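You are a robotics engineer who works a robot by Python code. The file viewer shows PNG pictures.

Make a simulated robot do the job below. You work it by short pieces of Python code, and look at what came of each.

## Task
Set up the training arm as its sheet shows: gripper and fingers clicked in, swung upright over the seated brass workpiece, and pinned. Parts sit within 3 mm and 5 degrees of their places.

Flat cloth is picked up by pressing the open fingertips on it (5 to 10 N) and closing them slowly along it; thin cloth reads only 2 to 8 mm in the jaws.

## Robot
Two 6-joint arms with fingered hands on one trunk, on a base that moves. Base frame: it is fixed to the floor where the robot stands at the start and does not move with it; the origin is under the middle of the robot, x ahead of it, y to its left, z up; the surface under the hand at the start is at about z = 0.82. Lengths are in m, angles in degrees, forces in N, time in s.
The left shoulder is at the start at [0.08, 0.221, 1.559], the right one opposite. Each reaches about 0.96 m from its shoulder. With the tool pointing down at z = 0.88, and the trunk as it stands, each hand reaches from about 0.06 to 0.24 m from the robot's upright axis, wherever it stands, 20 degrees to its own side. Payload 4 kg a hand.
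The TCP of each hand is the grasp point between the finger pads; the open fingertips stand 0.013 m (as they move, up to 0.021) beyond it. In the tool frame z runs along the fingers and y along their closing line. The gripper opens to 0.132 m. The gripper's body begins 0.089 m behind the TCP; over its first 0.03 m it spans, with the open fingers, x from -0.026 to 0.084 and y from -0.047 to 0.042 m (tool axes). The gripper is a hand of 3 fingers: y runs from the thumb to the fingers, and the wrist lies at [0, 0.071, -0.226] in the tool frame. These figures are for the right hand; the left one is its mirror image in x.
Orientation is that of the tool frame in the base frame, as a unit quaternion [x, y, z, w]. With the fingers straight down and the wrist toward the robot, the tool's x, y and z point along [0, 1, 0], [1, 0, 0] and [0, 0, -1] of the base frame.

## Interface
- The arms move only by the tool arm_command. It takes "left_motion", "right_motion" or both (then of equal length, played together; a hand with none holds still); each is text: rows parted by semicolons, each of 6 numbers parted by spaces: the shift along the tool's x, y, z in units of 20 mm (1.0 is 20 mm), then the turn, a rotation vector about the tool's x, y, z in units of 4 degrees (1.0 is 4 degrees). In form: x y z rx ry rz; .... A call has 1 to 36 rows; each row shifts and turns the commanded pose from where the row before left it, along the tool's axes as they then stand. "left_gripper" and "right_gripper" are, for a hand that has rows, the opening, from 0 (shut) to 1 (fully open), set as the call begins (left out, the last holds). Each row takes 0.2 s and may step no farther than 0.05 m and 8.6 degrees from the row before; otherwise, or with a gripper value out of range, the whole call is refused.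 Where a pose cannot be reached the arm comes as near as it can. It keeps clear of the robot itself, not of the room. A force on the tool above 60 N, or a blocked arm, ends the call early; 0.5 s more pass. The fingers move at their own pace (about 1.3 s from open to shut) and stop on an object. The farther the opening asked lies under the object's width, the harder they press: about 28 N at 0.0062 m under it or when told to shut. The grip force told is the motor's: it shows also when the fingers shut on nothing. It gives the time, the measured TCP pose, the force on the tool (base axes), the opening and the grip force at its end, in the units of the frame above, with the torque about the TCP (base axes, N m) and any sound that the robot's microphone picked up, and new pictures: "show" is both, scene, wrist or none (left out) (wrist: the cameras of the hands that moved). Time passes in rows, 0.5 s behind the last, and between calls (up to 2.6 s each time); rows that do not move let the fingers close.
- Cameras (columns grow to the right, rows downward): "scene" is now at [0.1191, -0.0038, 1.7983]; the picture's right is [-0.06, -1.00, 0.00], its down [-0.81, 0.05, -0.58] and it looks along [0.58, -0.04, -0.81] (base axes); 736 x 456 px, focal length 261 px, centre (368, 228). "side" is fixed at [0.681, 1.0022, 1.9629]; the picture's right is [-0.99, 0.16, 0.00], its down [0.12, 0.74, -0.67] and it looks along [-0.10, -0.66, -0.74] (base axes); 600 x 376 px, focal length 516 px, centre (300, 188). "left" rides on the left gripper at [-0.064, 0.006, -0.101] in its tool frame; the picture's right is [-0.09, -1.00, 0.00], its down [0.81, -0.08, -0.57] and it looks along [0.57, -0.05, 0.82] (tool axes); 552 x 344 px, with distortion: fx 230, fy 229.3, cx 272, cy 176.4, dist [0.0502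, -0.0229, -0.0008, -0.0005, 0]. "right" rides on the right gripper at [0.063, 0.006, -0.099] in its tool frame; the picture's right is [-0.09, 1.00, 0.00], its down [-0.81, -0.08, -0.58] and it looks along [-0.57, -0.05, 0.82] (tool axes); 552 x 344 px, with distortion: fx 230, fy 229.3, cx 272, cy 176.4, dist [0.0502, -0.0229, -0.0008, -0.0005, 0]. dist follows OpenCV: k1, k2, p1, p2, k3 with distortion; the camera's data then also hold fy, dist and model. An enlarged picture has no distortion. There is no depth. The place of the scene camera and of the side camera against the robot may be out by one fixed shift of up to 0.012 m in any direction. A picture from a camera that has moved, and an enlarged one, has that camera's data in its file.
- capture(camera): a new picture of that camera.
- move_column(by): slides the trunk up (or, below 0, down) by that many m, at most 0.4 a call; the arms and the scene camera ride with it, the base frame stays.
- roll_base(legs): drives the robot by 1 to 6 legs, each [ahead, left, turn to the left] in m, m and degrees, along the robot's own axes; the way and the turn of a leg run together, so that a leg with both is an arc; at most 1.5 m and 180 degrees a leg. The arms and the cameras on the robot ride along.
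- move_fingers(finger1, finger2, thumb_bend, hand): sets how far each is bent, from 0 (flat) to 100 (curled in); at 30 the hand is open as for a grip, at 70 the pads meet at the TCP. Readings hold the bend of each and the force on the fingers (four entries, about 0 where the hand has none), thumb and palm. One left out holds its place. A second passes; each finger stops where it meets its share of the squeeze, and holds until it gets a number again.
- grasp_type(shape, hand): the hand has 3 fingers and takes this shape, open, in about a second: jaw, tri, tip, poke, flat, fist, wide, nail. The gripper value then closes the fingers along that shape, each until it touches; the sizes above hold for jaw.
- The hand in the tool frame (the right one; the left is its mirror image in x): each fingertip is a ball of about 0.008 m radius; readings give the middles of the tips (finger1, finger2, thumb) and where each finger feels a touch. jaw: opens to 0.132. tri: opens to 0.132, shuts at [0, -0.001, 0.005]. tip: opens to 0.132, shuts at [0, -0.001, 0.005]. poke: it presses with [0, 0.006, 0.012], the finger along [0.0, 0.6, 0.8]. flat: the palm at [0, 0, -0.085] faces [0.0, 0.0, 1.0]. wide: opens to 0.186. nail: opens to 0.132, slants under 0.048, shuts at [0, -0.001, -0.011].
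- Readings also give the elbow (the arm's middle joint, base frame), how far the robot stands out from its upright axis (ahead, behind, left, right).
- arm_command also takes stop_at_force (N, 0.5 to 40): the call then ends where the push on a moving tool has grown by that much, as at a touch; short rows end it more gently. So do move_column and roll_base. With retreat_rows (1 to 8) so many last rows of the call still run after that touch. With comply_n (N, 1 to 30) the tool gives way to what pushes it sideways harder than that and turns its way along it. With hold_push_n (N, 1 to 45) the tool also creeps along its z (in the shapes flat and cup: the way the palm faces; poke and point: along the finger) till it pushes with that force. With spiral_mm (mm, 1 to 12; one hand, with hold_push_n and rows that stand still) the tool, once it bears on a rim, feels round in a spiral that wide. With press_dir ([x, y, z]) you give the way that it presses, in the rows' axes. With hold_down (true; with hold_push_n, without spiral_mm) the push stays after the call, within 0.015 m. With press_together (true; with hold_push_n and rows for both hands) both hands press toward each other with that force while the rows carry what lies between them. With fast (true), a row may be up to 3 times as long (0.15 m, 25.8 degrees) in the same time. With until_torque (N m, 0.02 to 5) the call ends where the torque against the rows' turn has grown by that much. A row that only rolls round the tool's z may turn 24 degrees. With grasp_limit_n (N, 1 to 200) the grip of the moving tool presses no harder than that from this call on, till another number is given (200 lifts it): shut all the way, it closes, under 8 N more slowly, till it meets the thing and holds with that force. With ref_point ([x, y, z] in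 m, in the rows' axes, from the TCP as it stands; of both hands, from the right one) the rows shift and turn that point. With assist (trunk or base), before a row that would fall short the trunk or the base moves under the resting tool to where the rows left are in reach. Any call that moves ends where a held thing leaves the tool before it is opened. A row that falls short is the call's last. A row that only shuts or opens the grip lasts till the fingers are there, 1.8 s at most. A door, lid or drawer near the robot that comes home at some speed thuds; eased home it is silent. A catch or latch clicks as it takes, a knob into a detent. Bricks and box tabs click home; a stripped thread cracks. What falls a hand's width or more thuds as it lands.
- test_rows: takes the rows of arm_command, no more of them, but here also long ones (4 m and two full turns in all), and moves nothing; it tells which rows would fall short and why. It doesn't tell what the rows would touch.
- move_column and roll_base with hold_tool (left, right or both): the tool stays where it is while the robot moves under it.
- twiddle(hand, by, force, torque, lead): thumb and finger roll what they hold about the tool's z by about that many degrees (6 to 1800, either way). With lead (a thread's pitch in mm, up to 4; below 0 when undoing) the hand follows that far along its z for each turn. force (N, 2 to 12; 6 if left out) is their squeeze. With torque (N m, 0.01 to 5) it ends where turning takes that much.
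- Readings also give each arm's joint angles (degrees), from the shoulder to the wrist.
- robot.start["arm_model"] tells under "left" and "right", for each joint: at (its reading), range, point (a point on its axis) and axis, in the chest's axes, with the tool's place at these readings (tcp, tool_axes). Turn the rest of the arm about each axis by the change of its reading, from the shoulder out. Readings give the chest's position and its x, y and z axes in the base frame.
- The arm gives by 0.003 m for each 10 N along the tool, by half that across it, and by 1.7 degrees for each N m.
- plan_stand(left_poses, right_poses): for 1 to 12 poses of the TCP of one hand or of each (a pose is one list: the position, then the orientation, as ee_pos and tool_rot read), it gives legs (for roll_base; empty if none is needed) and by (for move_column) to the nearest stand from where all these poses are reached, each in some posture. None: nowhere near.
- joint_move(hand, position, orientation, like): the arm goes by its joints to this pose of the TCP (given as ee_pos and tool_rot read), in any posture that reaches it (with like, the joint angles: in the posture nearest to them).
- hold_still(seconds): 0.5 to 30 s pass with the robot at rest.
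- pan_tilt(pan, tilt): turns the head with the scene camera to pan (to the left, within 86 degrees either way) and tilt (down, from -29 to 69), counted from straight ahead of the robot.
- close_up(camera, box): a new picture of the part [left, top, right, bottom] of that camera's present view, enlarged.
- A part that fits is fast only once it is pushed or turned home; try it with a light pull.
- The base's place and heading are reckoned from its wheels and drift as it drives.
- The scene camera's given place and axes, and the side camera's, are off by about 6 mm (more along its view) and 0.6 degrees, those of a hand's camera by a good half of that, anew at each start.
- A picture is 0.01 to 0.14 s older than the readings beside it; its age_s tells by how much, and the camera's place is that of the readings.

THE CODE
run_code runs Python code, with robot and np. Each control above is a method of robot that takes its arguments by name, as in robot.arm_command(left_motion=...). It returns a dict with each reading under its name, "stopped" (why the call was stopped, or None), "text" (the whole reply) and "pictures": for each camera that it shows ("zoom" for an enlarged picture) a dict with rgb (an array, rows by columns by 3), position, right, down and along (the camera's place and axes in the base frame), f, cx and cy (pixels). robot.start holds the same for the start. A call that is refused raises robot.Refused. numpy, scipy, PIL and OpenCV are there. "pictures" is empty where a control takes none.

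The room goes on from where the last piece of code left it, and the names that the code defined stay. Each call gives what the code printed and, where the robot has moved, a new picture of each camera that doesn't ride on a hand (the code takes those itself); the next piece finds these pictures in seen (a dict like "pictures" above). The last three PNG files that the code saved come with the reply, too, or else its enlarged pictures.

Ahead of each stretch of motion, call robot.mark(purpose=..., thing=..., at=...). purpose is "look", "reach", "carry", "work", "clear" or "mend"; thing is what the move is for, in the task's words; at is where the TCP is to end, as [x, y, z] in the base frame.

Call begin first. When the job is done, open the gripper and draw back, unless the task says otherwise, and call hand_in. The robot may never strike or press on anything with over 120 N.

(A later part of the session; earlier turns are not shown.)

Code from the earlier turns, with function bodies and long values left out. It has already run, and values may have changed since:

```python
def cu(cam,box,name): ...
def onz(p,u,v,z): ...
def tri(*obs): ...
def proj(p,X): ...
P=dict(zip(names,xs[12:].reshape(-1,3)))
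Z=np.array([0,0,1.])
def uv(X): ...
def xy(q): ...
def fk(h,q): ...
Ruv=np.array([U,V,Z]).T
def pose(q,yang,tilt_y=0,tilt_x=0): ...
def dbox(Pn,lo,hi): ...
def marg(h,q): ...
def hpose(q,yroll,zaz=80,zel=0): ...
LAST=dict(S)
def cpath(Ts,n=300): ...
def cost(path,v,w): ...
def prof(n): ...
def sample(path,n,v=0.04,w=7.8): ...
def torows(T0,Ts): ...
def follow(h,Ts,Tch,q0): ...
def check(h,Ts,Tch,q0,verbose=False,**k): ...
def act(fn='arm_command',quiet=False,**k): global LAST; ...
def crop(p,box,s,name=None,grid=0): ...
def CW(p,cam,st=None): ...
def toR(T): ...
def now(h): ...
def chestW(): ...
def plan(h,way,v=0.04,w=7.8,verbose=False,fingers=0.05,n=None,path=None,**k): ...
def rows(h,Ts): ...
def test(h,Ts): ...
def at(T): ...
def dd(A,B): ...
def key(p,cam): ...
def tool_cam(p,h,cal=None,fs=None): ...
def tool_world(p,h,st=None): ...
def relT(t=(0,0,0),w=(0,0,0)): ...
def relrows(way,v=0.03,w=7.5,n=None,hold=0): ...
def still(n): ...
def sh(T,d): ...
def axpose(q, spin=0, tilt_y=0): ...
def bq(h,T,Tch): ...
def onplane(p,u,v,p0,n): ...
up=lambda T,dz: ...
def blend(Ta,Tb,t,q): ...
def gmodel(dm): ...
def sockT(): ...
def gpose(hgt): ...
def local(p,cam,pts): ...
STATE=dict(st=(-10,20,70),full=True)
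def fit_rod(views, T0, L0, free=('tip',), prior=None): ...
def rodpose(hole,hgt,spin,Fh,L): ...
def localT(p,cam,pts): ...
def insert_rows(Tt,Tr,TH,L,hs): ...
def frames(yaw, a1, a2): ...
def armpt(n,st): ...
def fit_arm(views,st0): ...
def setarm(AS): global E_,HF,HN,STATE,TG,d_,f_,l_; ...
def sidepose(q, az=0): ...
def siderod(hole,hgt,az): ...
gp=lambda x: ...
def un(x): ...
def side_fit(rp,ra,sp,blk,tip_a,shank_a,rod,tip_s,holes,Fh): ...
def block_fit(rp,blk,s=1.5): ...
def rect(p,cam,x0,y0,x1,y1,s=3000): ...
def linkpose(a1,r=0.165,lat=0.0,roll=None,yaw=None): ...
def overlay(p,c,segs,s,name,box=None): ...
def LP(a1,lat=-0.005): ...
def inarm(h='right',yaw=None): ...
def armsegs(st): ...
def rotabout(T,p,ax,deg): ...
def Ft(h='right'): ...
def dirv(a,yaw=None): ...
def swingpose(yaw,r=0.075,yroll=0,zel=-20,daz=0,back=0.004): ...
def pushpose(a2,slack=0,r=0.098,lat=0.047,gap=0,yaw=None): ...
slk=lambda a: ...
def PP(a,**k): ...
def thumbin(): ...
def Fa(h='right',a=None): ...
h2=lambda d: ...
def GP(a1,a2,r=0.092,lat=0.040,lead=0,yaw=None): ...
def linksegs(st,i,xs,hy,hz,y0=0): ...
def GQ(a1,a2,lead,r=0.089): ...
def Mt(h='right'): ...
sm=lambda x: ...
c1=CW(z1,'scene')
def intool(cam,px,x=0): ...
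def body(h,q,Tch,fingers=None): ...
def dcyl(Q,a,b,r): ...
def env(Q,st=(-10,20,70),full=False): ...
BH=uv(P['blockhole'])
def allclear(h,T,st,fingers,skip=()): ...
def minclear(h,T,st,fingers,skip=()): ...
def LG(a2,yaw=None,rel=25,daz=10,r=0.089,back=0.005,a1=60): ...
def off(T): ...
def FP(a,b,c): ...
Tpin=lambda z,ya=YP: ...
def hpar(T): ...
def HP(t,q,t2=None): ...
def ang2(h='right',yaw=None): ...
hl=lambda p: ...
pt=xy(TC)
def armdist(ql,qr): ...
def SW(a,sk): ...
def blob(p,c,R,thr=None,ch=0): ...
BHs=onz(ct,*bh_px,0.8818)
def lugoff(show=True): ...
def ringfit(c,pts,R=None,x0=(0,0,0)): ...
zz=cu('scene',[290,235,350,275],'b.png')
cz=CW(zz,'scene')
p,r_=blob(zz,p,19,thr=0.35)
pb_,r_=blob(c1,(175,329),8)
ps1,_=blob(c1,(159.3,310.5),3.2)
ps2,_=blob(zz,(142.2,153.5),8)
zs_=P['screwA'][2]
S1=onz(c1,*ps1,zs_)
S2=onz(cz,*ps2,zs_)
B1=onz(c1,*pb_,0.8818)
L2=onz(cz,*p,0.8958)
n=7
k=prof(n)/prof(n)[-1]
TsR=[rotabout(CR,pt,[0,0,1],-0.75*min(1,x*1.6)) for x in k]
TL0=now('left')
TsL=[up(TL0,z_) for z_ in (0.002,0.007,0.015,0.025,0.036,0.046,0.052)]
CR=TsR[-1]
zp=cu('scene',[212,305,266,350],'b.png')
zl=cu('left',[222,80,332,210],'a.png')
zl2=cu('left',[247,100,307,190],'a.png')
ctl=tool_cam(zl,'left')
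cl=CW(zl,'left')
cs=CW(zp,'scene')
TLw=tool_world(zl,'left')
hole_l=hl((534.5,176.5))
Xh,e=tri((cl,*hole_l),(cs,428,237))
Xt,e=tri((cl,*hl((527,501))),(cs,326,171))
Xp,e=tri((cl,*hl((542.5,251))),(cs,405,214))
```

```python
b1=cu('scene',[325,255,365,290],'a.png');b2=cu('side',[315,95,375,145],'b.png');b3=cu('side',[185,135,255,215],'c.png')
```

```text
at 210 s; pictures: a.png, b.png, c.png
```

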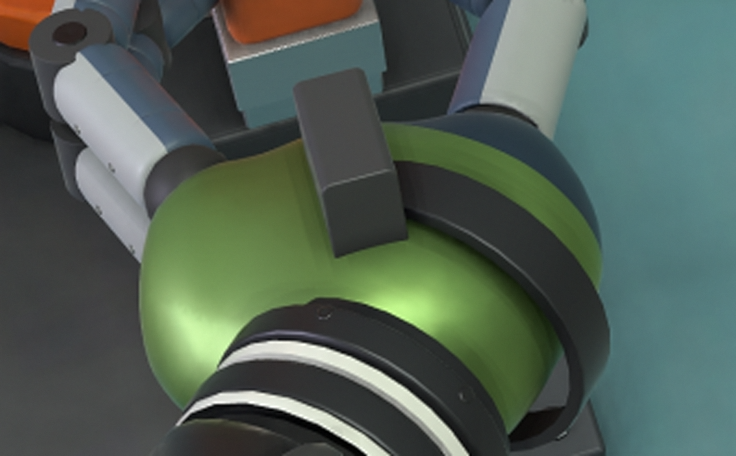

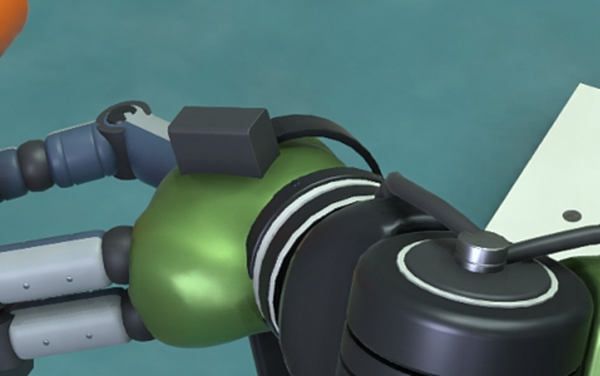

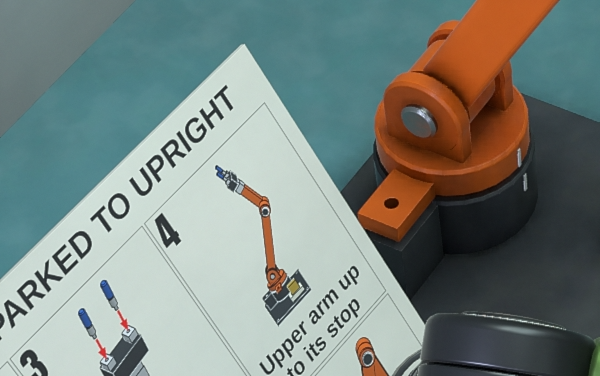

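```python
cb1=CW(b1,'scene');cb2=CW(b2,'side');Ti=np.linalg.inv(now('right'))
for n,a,b in [('front L',(293,84),(168,129)),('front R',(361,68),(184,106)),('rear L',(322,188),(251,130)),('rear R',(394,173),(266,108)),('rear L low',(335,257),(263,177)),('rear R low',(407,239),(279,153))]:
    X,e=tri((cb1,*a),(cb2,*b));print(n,np.round((Ti@np.r_[X,1])[:3],4),e)
b4=cu('scene',[245,210,295,250],'a.png')
g=proj(CW(b4,'scene'),xy([-0.509,0.581,1.086]));print(g,proj(CW(b3,'side'),xy([-0.509,0.581,1.086])))
```

```text
front L [-0.0453  0.0059 -0.1041] [0.0008, 0.0008]
front R [-0.0449 -0.0076 -0.1034] [0.0004, 0.0004]
rear L [-0.0459  0.0059 -0.1353] [0.0009, 0.0009]
rear R [-0.0447 -0.0077 -0.1341] [0.0003, 0.0003]
rear L low [-0.0278  0.0061 -0.1347] [0.0007, 0.0007]
rear R low [-0.0273 -0.0078 -0.1338] [0.0003, 0.0003]
[301.6489 134.9437] [244.2785  42.0941]
at 210 s; pictures: a.png
```

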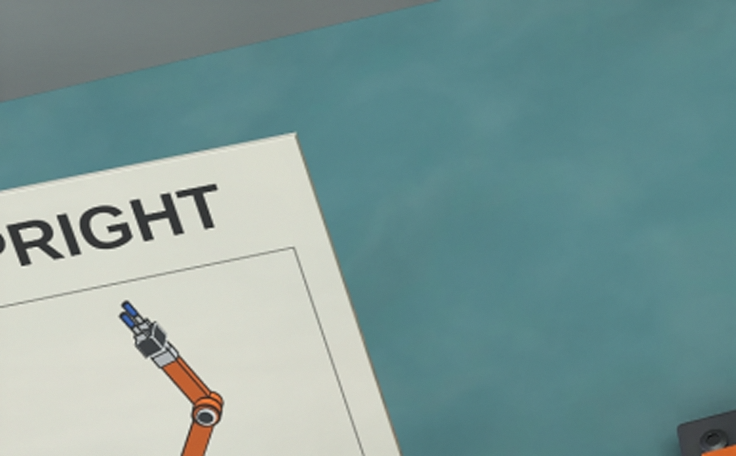

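```python
body1=globals().get('body1',body)
def body(h,q,Tch,fingers=None):
    Q,r,nm=body1(h,q,Tch,fingers);keep=[i for i,n in enumerate(nm) if n not in('box','cam')];T=Tch@fk(h,q)[0];sx=1 if h=='right' else -1
    L=[([-sx*0.042,y,z],0.005,'box') for y in (-0.004,0.002) for z in (-0.108,-0.12,-0.131)]
    L+=[([sx*x,y,z],0.006,'cam') for x,z in ((0.078,-0.107),(0.075,-0.125),(0.062,-0.096),(0.052,-0.112)) for y in (0.0,0.017)]
    L+=[([0.046*np.cos(a),-0.006+0.048*np.sin(a),-0.125],0.006,'strap') for a in np.radians([-160,-135,-112,-90,-68,-45,-20])]
    return np.r_[Q[keep],np.array([(T@np.r_[p,1])[:3] for p,_,_ in L])@Ruv],np.r_[r[keep],[l[1] for l in L]],[nm[i] for i in keep]+[l[2] for l in L]
env1=globals().get('env1',env)
def env(Q,st=(-10,20,70),full=False):
    o=env1(Q,st,full);Ti=np.linalg.inv(frames(*st)[1]);o['upper']=dbox(Q@Ti[:3,:3].T+Ti[:3,3],[0,-0.015,-0.0175],[0.25,0.015,0.0175]);return o
Tch=chestW();qRn=np.array(LAST['right_joint angles']);AS=np.array([-89.7,60,-90.0]);setarm(AS)
for ya in (-145,-135,-130,-125,-120,-115):
    for tx in (0,-2):
        print(ya,tx,[allclear('left',pose([BH[0],BH[1],z_],ya,0,tx),AS,fg) for z_,fg in ((0.914,0.026),(0.953,0.015))])
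print(uv(pose([0,0,0],-125,0,-2)[:3,:3]@[0,-0.04,1]))
```

```text
-145 0 [((40, [4, 15, 83, 29, -70, 132]), [(-0.006, 'thumb', 'turret'), (0.012, 'thumb', 'upper'), (0.024, 'fin', 'sheet')]), ((37, [4, 15, 89, 28, -76, 135]), [(0.009, 'thumb', 'turret'), (0.024, 'thumb', 'upper'), (0.026, 'fin', 'sheet')])]
-145 -2 [((39, [4, 16, 82, 27, -71, 133]), [(-0.007, 'thumb', 'turret'), (0.011, 'thumb', 'upper'), (0.026, 'fin', 'sheet')]), ((36, [4, 16, 88, 27, -77, 136]), [(0.009, 'thumb', 'turret'), (0.024, 'thumb', 'upper'), (0.027, 'fin', 'sheet')])]
-135 0 [((30, [3, 14, 85, 23, -66, 142]), [(0.001, 'thumb', 'turret'), (0.019, 'palm', 'upper'), (0.026, 'fin', 'sheet')]), ((27, [3, 14, 91, 23, -72, 145]), [(0.013, 'thumb', 'turret'), (0.02, 'cam', 'sheet'), (0.028, 'box', 'upper')])]
-135 -2 [((29, [3, 15, 84, 22, -67, 143]), [(0.0, 'thumb', 'turret'), (0.016, 'box', 'upper'), (0.027, 'fin', 'sheet')]), ((26, [3, 15, 90, 21, -73, 146]), [(0.012, 'thumb', 'turret'), (0.024, 'cam', 'sheet'), (0.028, 'box', 'upper')])]
-130 0 [((24, [3, 13, 86, 20, -64, 148]), [(0.004, 'thumb', 'turret'), (0.017, 'box', 'upper'), (0.028, 'fin', 'sheet')]), ((21, [3, 14, 91, 19, -70, 151]), [(0.014, 'cam', 'sheet'), (0.015, 'thumb', 'turret'), (0.028, 'box', 'upper')])]
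-130 -2 [((23, [2, 14, 85, 19, -66, 149]), [(0.004, 'thumb', 'turret'), (0.016, 'box', 'upper'), (0.029, 'fin', 'sheet')]), ((21, [2, 15, 90, 18, -72, 151]), [(0.014, 'thumb', 'turret'), (0.018, 'cam', 'sheet'), (0.028, 'box', 'upper')])]
-125 0 [((18, [2, 13, 86, 17, -62, 154]), [(0.006, 'thumb', 'turret'), (0.016, 'box', 'upper'), (0.025, 'cam', 'sheet')]), ((16, [2, 13, 92, 16, -68, 156]), [(0.008, 'cam', 'sheet'), (0.017, 'thumb', 'turret'), (0.028, 'box', 'upper')])]
-125 -2 [((17, [1, 14, 85, 15, -64, 155]), [(0.006, 'thumb', 'turret'), (0.015, 'box', 'upper'), (0.028, 'cam', 'sheet')]), ((15, [1, 14, 91, 15, -70, 157]), [(0.012, 'cam', 'sheet'), (0.016, 'thumb', 'turret'), (0.029, 'box', 'upper')])]
-120 0 [((12, [1, 12, 87, 13, -61, 160]), [(0.008, 'thumb', 'turret'), (0.016, 'box', 'upper'), (0.019, 'cam', 'sheet')]), ((10, [1, 13, 92, 12, -67, 162]), [(0.002, 'cam', 'sheet'), (0.019, 'thumb', 'turret'), (0.029, 'box', 'upper')])]
-120 -2 [((11, [1, 14, 85, 12, -63, 161]), [(0.008, 'thumb', 'turret'), (0.016, 'box', 'upper'), (0.022, 'cam', 'sheet')]), ((10, [1, 14, 91, 11, -69, 162]), [(0.006, 'cam', 'sheet'), (0.018, 'thumb', 'turret'), (0.03, 'box', 'upper')])]
-115 0 [((5, [0, 12, 87, 9, -60, 167]), [(0.01, 'thumb', 'turret'), (0.013, 'cam', 'sheet'), (0.016, 'box', 'upper')]), ((4, [0, 13, 93, 8, -66, 168]), [(-0.002, 'cam', 'sheet'), (0.021, 'thumb', 'turret'), (0.03, 'box', 'upper')])]
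-115 -2 [((5, [0, 13, 86, 8, -62, 167]), [(0.009, 'thumb', 'turret'), (0.016, 'box', 'upper'), (0.016, 'cam', 'sheet')]), ((4, [0, 14, 91, 8, -68, 168]), [(0.001, 'cam', 'sheet'), (0.021, 'thumb', 'turret'), (0.031, 'palm', 'upper')])]
[ 0.0029  0.0042 -1.0008]
at 210 s; pictures: none, as the robot has not moved
```

```python
TIP=np.array([0.0007,-0.0004,0.049]);LH=uv(BHs)+[0,-0.0003,0.014]
def PT(h,ya=-126,tx=-2,c=None):
    c=LH if c is None else c
    return pose([c[0],c[1],c[2]+h],ya,0,tx)@relT(-TIP)
TL0=now('left');qL0=np.array(LAST['left_joint angles']);Th=PT(0.010)
BR=body('right',qRn,Tch,0.03)
def score(way,n=26,verbose=False):
    p=cpath([TL0]+way,n);qs=follow('left',p,Tch,qL0);best=[]
    for T,q in zip(p,qs):
        if q is None: return -1
        Q,r,nm=body('left',q,Tch,0.015);m=(9,)
        for k,dv in env(Q,AS,True).items():
            i=np.argmin(dv-r);m=min(m,(round(float(dv[i]-r[i]),4),nm[i],k))
        D=np.linalg.norm(Q[:,None]-BR[0][None],axis=2)-r[:,None]-BR[1][None];i,j=np.unravel_index(D.argmin(),D.shape);m=min(m,(round(float(D[i,j])-0.008,4),nm[i],'R'+BR[2][j]))
        best.append(m[0])
        if verbose: print(np.round(uv(T[:3,3]),3),round(marg('left',q)),m)
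    b=np.array(best);return np.minimum(b,0.03).mean()+b[:-2].min()
def mk(x): return [pose([x[0],x[1],x[2]],x[3],0,-0.5),pose([x[4],x[5],x[6]],x[7],0,-1),pose([x[8],x[9],x[10]],x[11],0,-2),Th]
x=np.array([-0.56,0.39,0.96,-134,-0.475,0.46,0.975,-140,-0.436,0.54,0.968,-138]);s=score(mk(x));print(s)
rng=np.random.default_rng(0);import time;t0=time.time()
sg=np.array([0,0.006,0.003,0,0.006,0,0.004,2,0.004,0,0.003,2])
while time.time()-t0<25:
    y=x+sg*rng.normal(size=12)*(rng.random(12)<0.5)
    if max(y[2],y[6],y[10])>0.985 or min(y[6],y[10])<0.962: continue
    s2=score(mk(y))
    if s2>s+1e-4: x,s=y,s2
print(np.round(x,3),s);score(mk(x),verbose=True)
```

```text
0.02548076923076923
[  -0.56     0.376    0.964 -134.      -0.464    0.46     0.977 -148.857   -0.431    0.54     0.972 -142.373] 0.03605384615384616
[-0.658  0.362  0.931] 27 (0.0888, 'thumb', 'sheet')
[-0.642  0.361  0.937] 27 (0.0927, 'thumb', 'sheet')
[-0.627  0.36   0.943] 26 (0.0962, 'thumb', 'sheet')
[-0.611  0.361  0.948] 24 (0.0989, 'thumb', 'sheet')
[-0.597  0.362  0.953] 23 (0.1003, 'thumb', 'sheet')
[-0.583  0.365  0.958] 23 (0.0977, 'fa1', 'Rwr')
[-0.57   0.37   0.961] 22 (0.0929, 'fa1', 'Rwr')
[-0.559  0.377  0.964] 23 (0.0877, 'fa1', 'Rwr')
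[-0.548  0.385  0.966] 24 (0.082, 'fa1', 'Rwr')
[-0.537  0.394  0.969] 25 (0.076, 'fa1', 'Rwr')
[-0.525  0.403  0.971] 26 (0.0698, 'fa1', 'Rwr')
[-0.514  0.413  0.973] 27 (0.0636, 'fa1', 'Rwr')
[-0.503  0.423  0.974] 28 (0.0578, 'fa1', 'Rwr')
[-0.492  0.433  0.976] 28 (0.0523, 'fa1', 'Rwr')
[-0.481  0.443  0.977] 28 (0.0474, 'fa1', 'Rwr')
[-0.471  0.453  0.977] 28 (0.0377, 'strap', 'upper')
[-0.461  0.463  0.977] 28 (0.0278, 'strap', 'upper')
[-0.453  0.475  0.977] 29 (0.0191, 'strap', 'upper')
[-0.446  0.49   0.976] 30 (0.0122, 'strap', 'upper')
[-0.44   0.506  0.976] 32 (0.013, 'cam', 'sheet')
[-0.435  0.521  0.975] 33 (0.012, 'cam', 'sheet')
[-0.432  0.534  0.973] 32 (0.0157, 'cam', 'sheet')
[-0.431  0.544  0.971] 31 (0.0147, 'el', 'Rwr')
[-0.429  0.551  0.967] 27 (0.0121, 'el', 'Rwr')
[-0.429  0.558  0.961] 22 (0.0101, 'el', 'Rwr')
[-0.429  0.563  0.955] 16 (0.0087, 'el', 'Rwr')
at 210 s; pictures: none, as the robot has not moved
```

```python
robot.mark(purpose='clear',thing='forearm',at=[round(float(v),4) for v in toR(sh(now('right'),xy([0.11,-0.12,0.04])))[:3,3]])
r=act(right_motion=relrows([relT((0,-0.004,-0.002))],n=2),right_gripper=0.38,show='wrist')
print(Ft(),LAST['right_fingertips'],LAST['right_finger forces'])
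crop(r['pictures']['right'],(0,0,552,344),2,'a.png')
X,z=lugoff()
Tn=now('right');Tch=chestW();pa=hpar(Tn);print(pa)
q0_=uv(Tn[:3,3])
way=[Tn@relT((0,0,-0.035)),hpose(q0_+[0.035,-0.085,0.035],pa[0],pa[1]+2,pa[2]-2),hpose(q0_+[0.14,-0.12,0.04],pa[0]-5,pa[1]+8,pa[2]-8)]
TsR=plan('right',way,v=0.03,fingers=0.05,verbose=True);test('right',TsR)
```

```text
t 212.3 stopped: None
  right uv [-0.3238  0.4258  1.0601] F [-0.2, 0.0, 0.5] M [0.0, 0.03, 0.01] open 0.0504 grip 0.1 q [-56.9, -2.0, 0.0, 104.2, -73.6, -88.7, -25.7]
  ["right joints allow a turn about the tool's z of: [210.0, -130.0]"]
[-0.4 -0.1 -0.3] [[0.0126, 0.0316, 0.0048], [-0.0115, 0.0331, 0.0049], [0.0, -0.0341, 0.004]] [0.1, 0.0, 0.0, 0.0, 0.0, 0.1]
lug px [187.4 252.6] 12.51 goal [186.4 253.4] offset mm [ 0.34 -0.04] v along-sight-free -0.31
[179.2936  89.8962 -20.1282]
[-0.3198  0.419   1.0637] [-58.  -3. 105. -74. -90. -26.] 25 (0.003, 'thumb', 'fore')
[-0.3189  0.3982  1.0714] [-60.  -5. 109. -74. -92. -27.] 23 (0.016, 'thumb', 'fore')
[-0.3053  0.3764  1.0827] [-61.  -8. 114. -74. -93. -29.] 22 (0.026, 'fin', 'fore')
[-0.2905  0.3548  1.0926] [-62. -12. 120. -74. -94. -32.] 21 (0.044, 'fin', 'fore')
[-0.2727  0.3337  1.0964] [-62. -17. 126. -72. -94. -33.] 21 (0.066, 'fin', 'fore')
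[-0.2484  0.3201  1.0983] [-59. -21. 130. -70. -91. -35.] 17 (0.084, 'fin', 'hub')
[-0.2213  0.3131  1.0995] [-54. -26. 134. -66. -86. -37.] 13 (0.097, 'fin', 'hub')
[-0.199   0.3104  1.1   ] [-48. -28. 137. -62. -81. -40.] 10 (0.109, 'fin', 'hub')
[-0.185   0.3096  1.1001] [-43. -30. 138. -59. -78. -42.] 9 (0.117, 'fin', 'hub')
[-0.178   0.3095  1.1001] [-41. -30. 139. -57. -76. -44.] 8 (0.121, 'fin', 'hub')
right 10 rows; joint margin 7.9 clear (0.003, 'thumb', 'fore')
every row is in reach
at 212 s; pictures: scene, side, a.png, c.png
```

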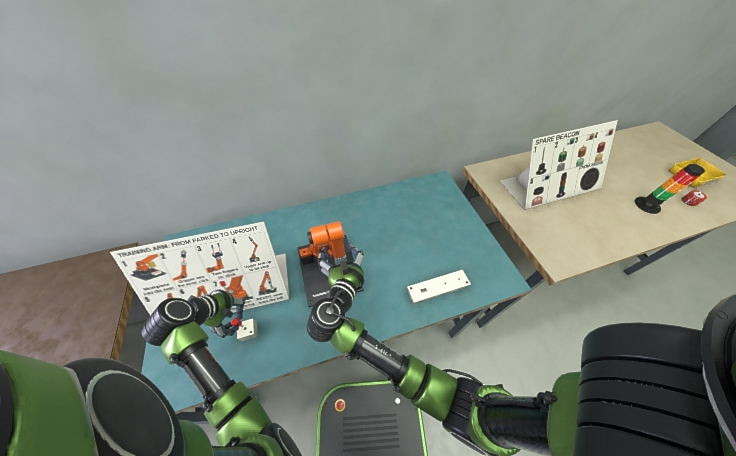

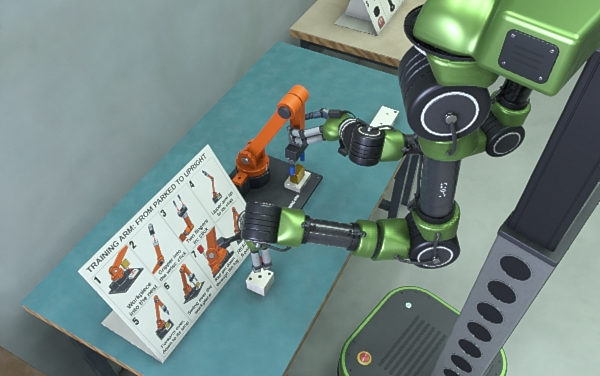

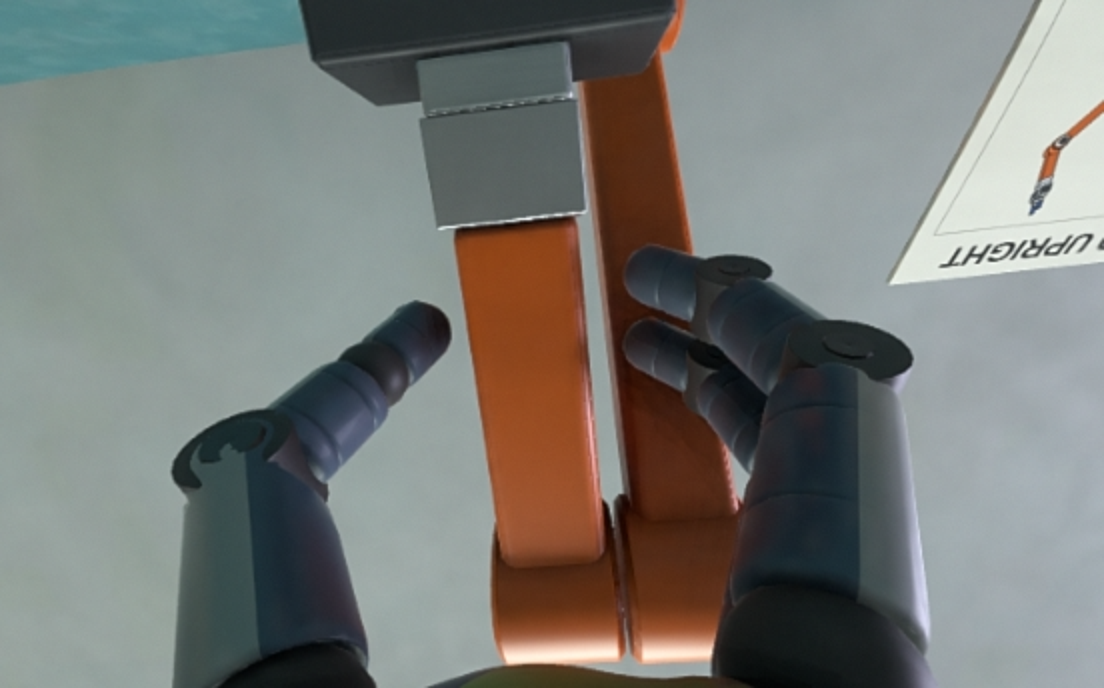

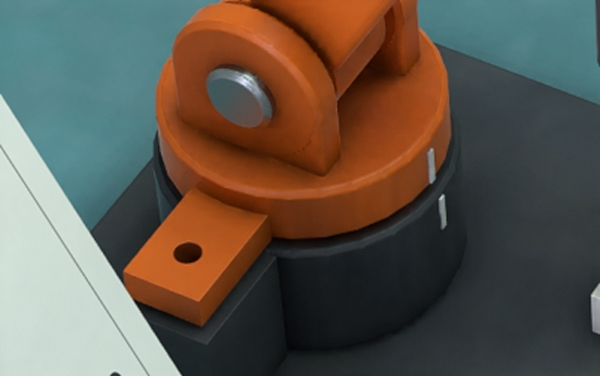

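```python
way=[Tn@relT((0,-0.003,-0.02)),Tn@relT((0,-0.005,-0.045)),hpose(q0_+[0.045,-0.082,0.028],pa[0],pa[1]+2,pa[2]-1),hpose(q0_+[0.16,-0.10,0.025],pa[0]-3,pa[1]+8,pa[2]-3)]
TsR=plan('right',way,v=0.025,fingers=0.05)
TL0=now('left');qL0=np.array(LAST['left_joint angles'])
pl=cpath([TL0]+mk(x),300)
# slower through the narrow part
c=cost(pl,0.028,6.0);vv=np.array([uv(T[:3,3])[1] for T in pl]);wgt=1+0.9*sm((vv-0.42)/0.06);cc=np.r_[0,np.cumsum(np.diff(c)*wgt[1:])]
n=1
while prof(n)[-1]<cc[-1]: n+=1
TsL=[pl[min(np.searchsorted(cc,t),len(pl)-1)] for t in prof(n)/prof(n)[-1]*cc[-1]];TsL[-1]=pl[-1]
TsR=TsR+[TsR[-1]]*(n-len(TsR));print(n,len(TsR))
qL=check('left',TsL,Tch,qL0,fingers=0.015,**STATE);qR=follow('right',TsR,Tch,np.array(LAST['right_joint angles']))
print([armdist(a,b)[0] for a,b in zip(qL,qR)])
rr=rows('right',TsR);rl=rows('left',TsL);t=robot.test_rows(left_motion=rl,right_motion=rr)['text'];print(t[:60])
if t.startswith('every row'):
    robot.mark(purpose='carry',thing='red pin',at=at(PT(-0.032)))
    r=act(left_motion=rl,right_motion=rr,show='wrist')
    print(dd(Th,now('left')),LAST['left_finger forces'])
    X,z=lugoff()
    zp=cu('scene',[275,215,335,275],'b.png')
    zl=cu('left',[222,80,332,210],'a.png');crop(zl,(0,0,552,347),2,'a.png')
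```

```text
right 12 rows; joint margin 13.3 clear (0.004, 'fin', 'fore')
23 23
left 23 rows; joint margin 16.2 clear (0.011, 'strap', 'upper')
[0.126, 0.118, 0.111, 0.119, 0.13, 0.14, 0.156, 0.175, 0.197, 0.215, 0.225, 0.228, 0.225, 0.222, 0.22, 0.219, 0.217, 0.217, 0.216, 0.215, 0.215, 0.214, 0.214]
every row is in reach
left fingertips at the last pose, as n
t 217.9 stopped: None
  left uv [-0.4357  0.5564  0.9556] F [-0.2, -0.4, -0.1] M [-0.02, 0.0, -0.01] open 0.0148 grip 15.3 q [1.2, 14.2, 0.0, 92.0, 15.2, -71.1, 156.0]
  right uv [-0.1633  0.3306  1.0851] F [0.4, 0.2, 0.8] M [0.01, -0.01, -0.01] open 0.0504 grip 0.0 q [-34.9, -31.5, 0.0, 134.1, -60.8, -64.4, -38.0]
  ["left joints allow a turn about the tool's z of: [90.0, -10.0]", "right joints allow a turn about the tool's z of: [260.0, -70.0]"]
(array([ 2.4, -0.8, -0.8]), array([0.14, 0.03, 0.23])) [7.2, 7.7, 0.0, 0.0, 13.0, 0.0]
lug px [186.9 252.8] 12.46 goal [186.4 253.4] offset mm [0.2  0.07] v along-sight-free -0.08
at 218 s; pictures: scene, side, c.png, b.png, a.png
```

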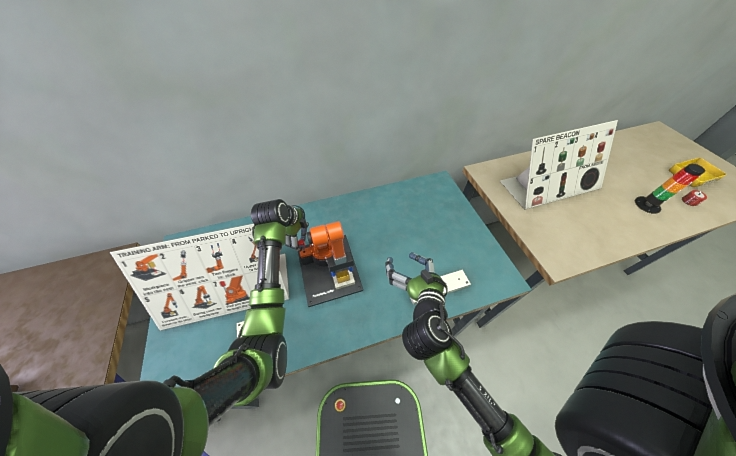

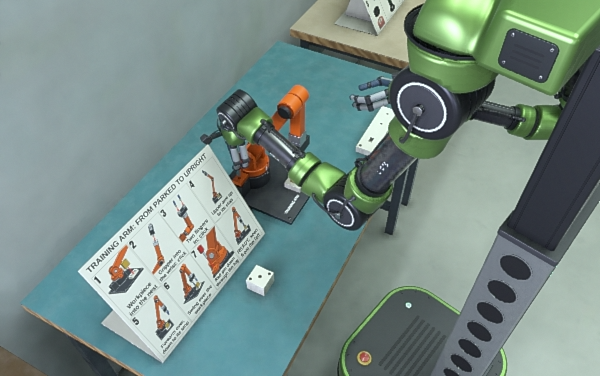

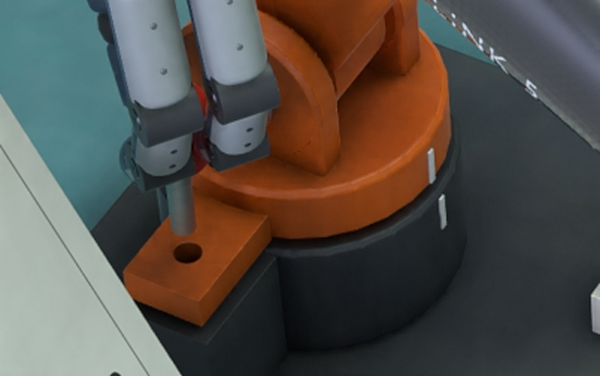

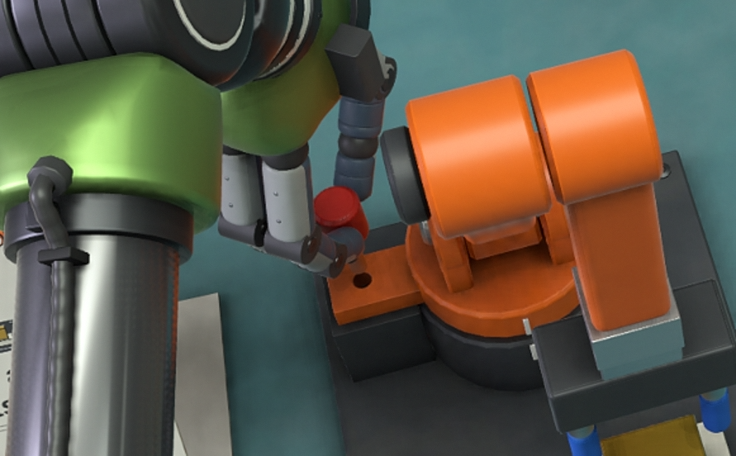

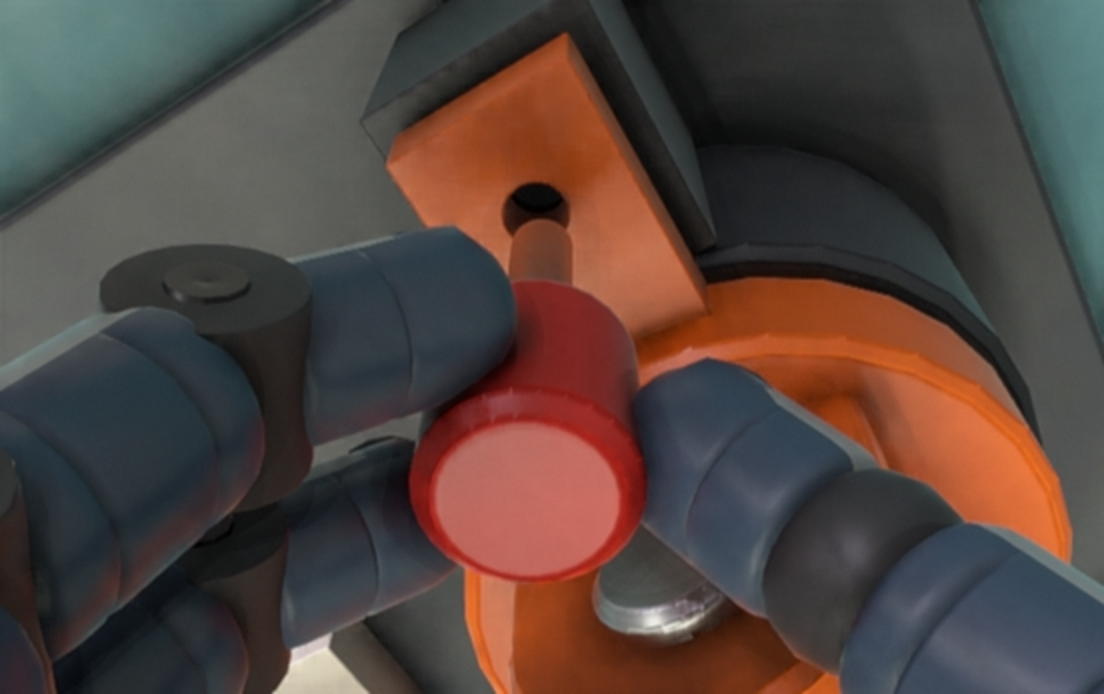

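```python
zs3=cu('side',[232,168,252,184],'b.png');crop(zs3,(0,0,600,376),2,'b.png')
zl3=cu('left',[252,105,300,140],'a.png');crop(zl3,(0,0,552,347),2,'a.png')
print(zs3['f'],zl3['f'])
```

```text
8264.4 2288.6
at 218 s; pictures: b.png, a.png
```

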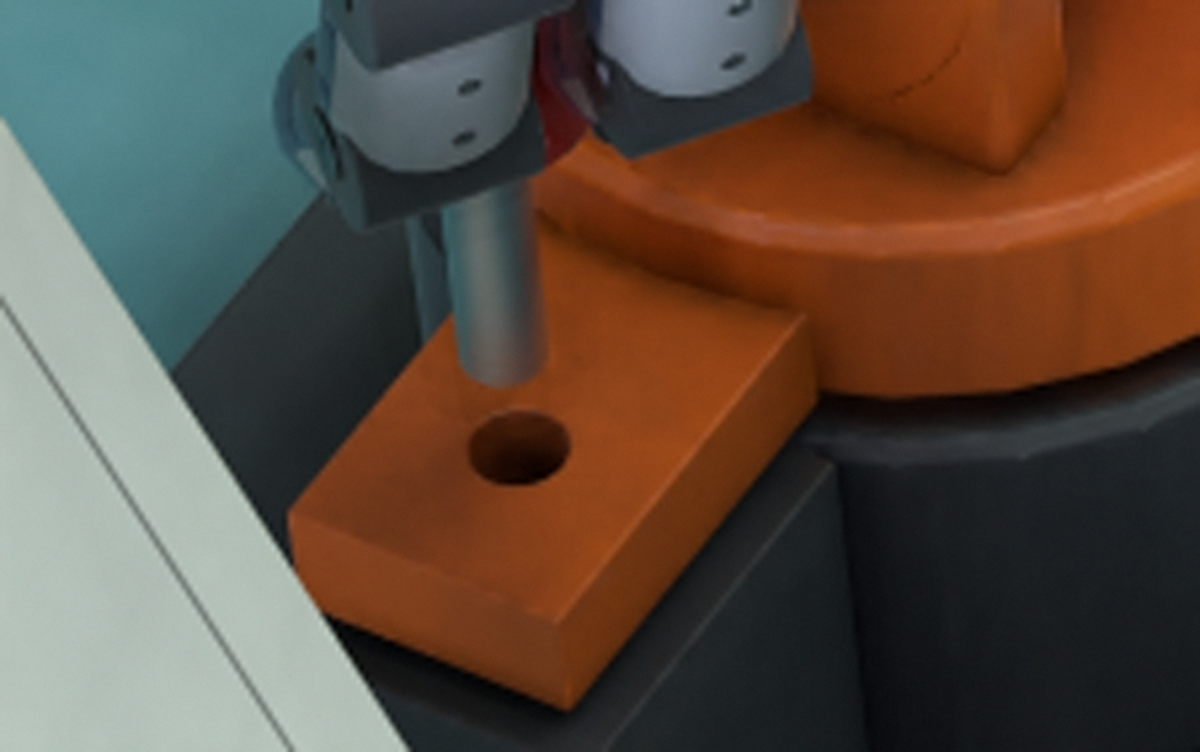

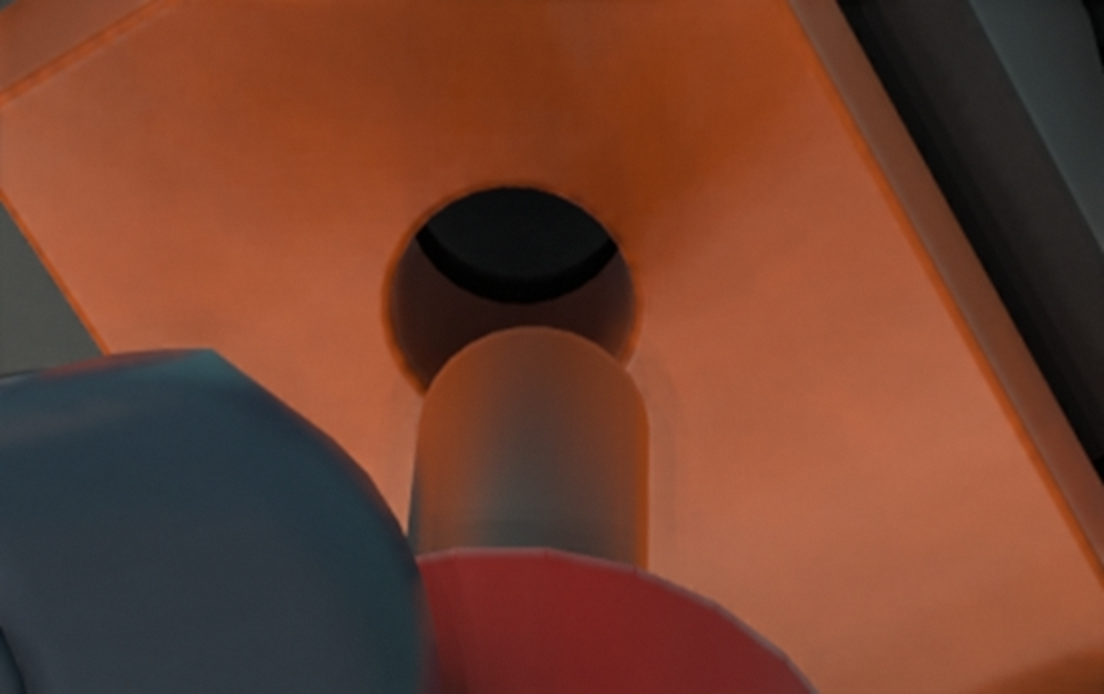

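```python
cA_=CW(zl3,'left');cB_=CW(zs3,'side')
H,e=tri((cA_,*hl((512.5,310))),(cB_,*hl((519,448))));Tp_,e2=tri((cA_,*hl((533,440))),(cB_,*hl((503,356))))
print(uv(H),e,uv(Tp_),e2,'tip-hole mm',np.round(uv(Tp_-H)*1000,2))
TLw=tool_world(zl3,'left');print('tip in tool',np.round((np.linalg.inv(TLw)@np.r_[Tp_,1])[:3],4),'hole in tool',np.round((np.linalg.inv(TLw)@np.r_[H,1])[:3],4))
# lean: vertical through the tip as seen from the side, against the shaft's middle higher up
for dz in (0.018,0.02): print((proj(cB_,Tp_+[0,0,dz])-proj(cB_,Tp_))*2)
print('shaft seen',np.array([489,215])-[503,356])
ax_t=np.array([0.0007,-0.0004,0.049])-[0.0015,0.0018,-0.0065];print('axis world',np.round(uv(TLw[:3,:3]@ax_t/np.linalg.norm(ax_t)),3))
```

```text
[-0.4275  0.5627  0.8937] [0.0005, 0.0005] [-0.4269  0.5634  0.9047] [0.0007, 0.0007] tip-hole mm [ 0.64  0.69 11.07]
tip in tool [ 0.0012 -0.0004  0.0522] hole in tool [0.0011 0.0002 0.0633]
[ -19.4377 -142.178 ]
[ -21.62   -158.1409]
shaft seen [ -14 -141]
axis world [-0.007  0.015 -1.   ]
at 218 s; pictures: none, as the robot has not moved
```

```python
TIP=np.array([0.0012,-0.0004,0.052]);Tn=now('left')
tipw=(Tn@np.r_[TIP,1])[:3];w_=np.cross(xy([0.009,-0.016,1.0]),Z)
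T1=sh(rotabout(Tn,tipw,w_/np.linalg.norm(w_),np.degrees(np.linalg.norm(w_))),xy([-0.00064,-0.00069,-0.009]))
robot.mark(purpose='work',thing='red pin',at=at(up(T1,-0.034)))
Ts=sample(cpath([Tn,T1],60),3,0.04,7.8)
r=act(left_motion=torows(Tn,Ts));CL=T1
zs3=cu('side',[232,168,252,184],'b.png');crop(zs3,(0,0,600,376),2,'b.png')
zl3=cu('left',[252,105,300,140],'a.png');crop(zl3,(0,0,552,347),2,'a.png')
```

```text
t 219.1 stopped: None
  left uv [-0.4379  0.5571  0.9457] F [-0.1, -0.6, -0.1] M [-0.01, 0.0, 0.02] open 0.0143 grip 12.4 q [1.7, 14.4, 0.0, 90.3, 16.3, -70.3, 155.5]
  ["left joints allow a turn about the tool's z of: [90.0, -10.0]"]
at 219 s; pictures: scene, side, b.png, a.png
```

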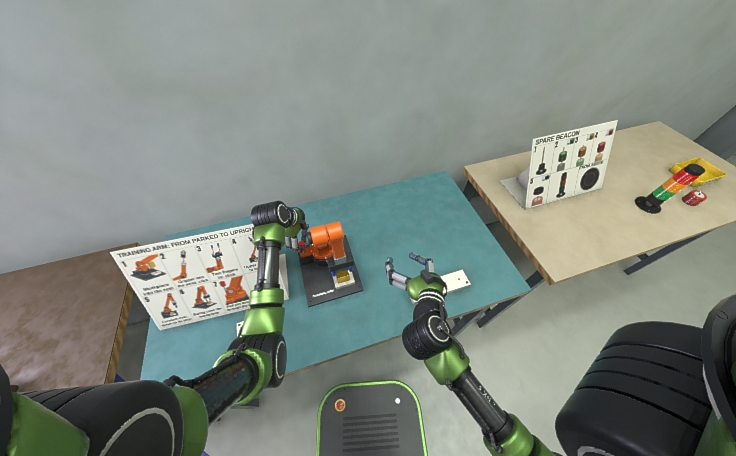

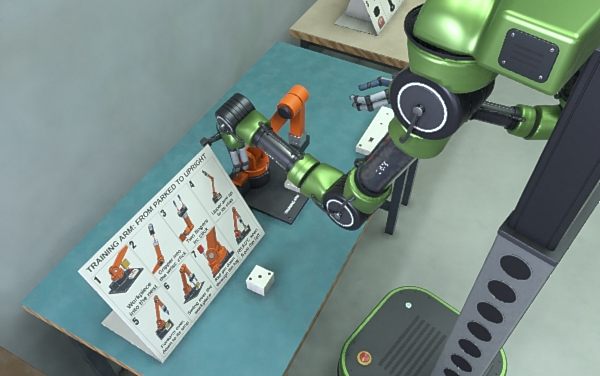

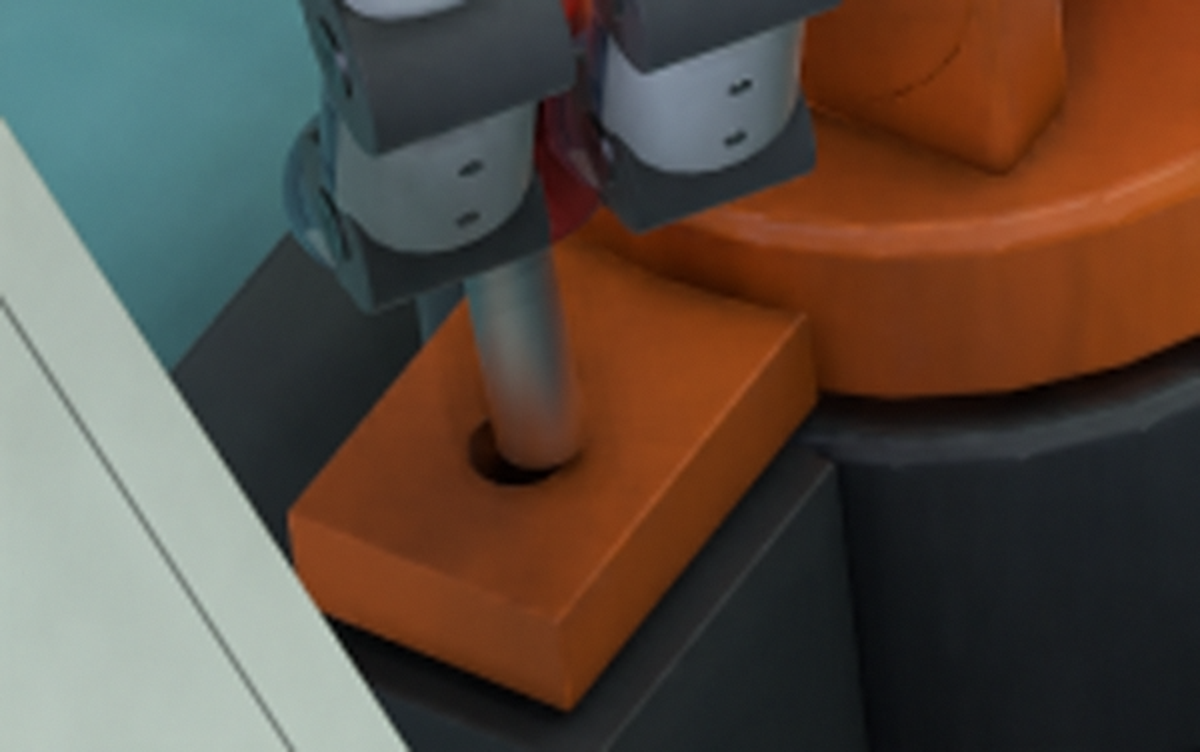

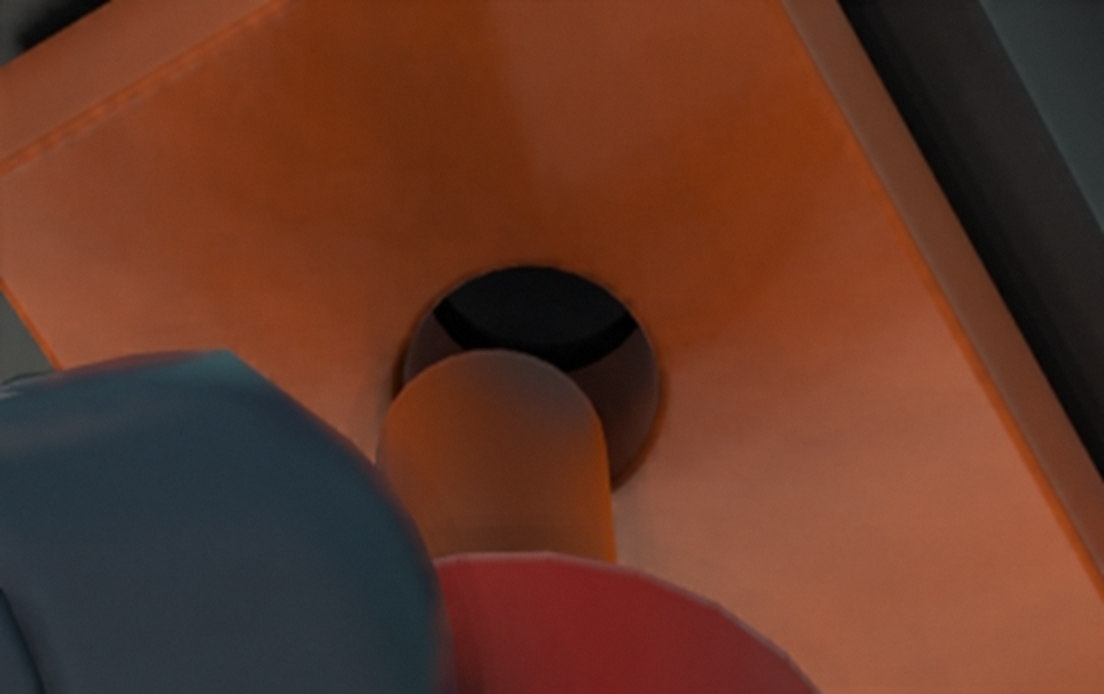

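```python
print(LAST['left_fingertips'],LAST['left_finger forces'],LAST.get('left_touch'),LAST.get('left_mean force'))
zl=cu('left',[222,80,332,210],'c.png');crop(zl,(0,0,552,347),2,'c.png')
zs3=cu('side',[232,168,252,184],'b.png');crop(zs3,(0,0,600,376),2,'b.png')
zl3=cu('left',[252,105,300,140],'a.png');crop(zl3,(0,0,552,347),2,'a.png')
cA_=CW(zl3,'left');cB_=CW(zs3,'side')
H,e=tri((cA_,*hl((532,394))),(cB_,*hl((519,448))));Tp_,e2=tri((cA_,*hl((493,463))),(cB_,*hl((539,438))))
print(uv(H),e,uv(Tp_),e2,'tip-hole mm',np.round(uv(Tp_-H)*1000,2))
TLw=tool_world(zl3,'left');print('tip in tool',np.round((np.linalg.inv(TLw)@np.r_[Tp_,1])[:3],4),'hole in tool',np.round((np.linalg.inv(TLw)@np.r_[H,1])[:3],4))
```

```text
[[-0.0115, 0.0115, 0.0051], [0.0121, 0.0143, 0.0039], [-0.0001, -0.0161, 0.0049]] [5.5, 6.9, 0.1, 0.0, 10.7, 0.0] [[-0.007, 0.0072, 0.0049], [0.0084, 0.0095, 0.004], [0.0006, -0.01, 0.0034]] None
[-0.4277  0.5624  0.8942] [0.0007, 0.0007] [-0.427   0.5605  0.896 ] [0.0008, 0.0008] tip-hole mm [ 0.7  -1.97  1.8 ]
tip in tool [0.0015 0.001  0.051 ] hole in tool [-0.0003 -0.0002  0.0527]
at 219 s; pictures: c.png, b.png, a.png
```

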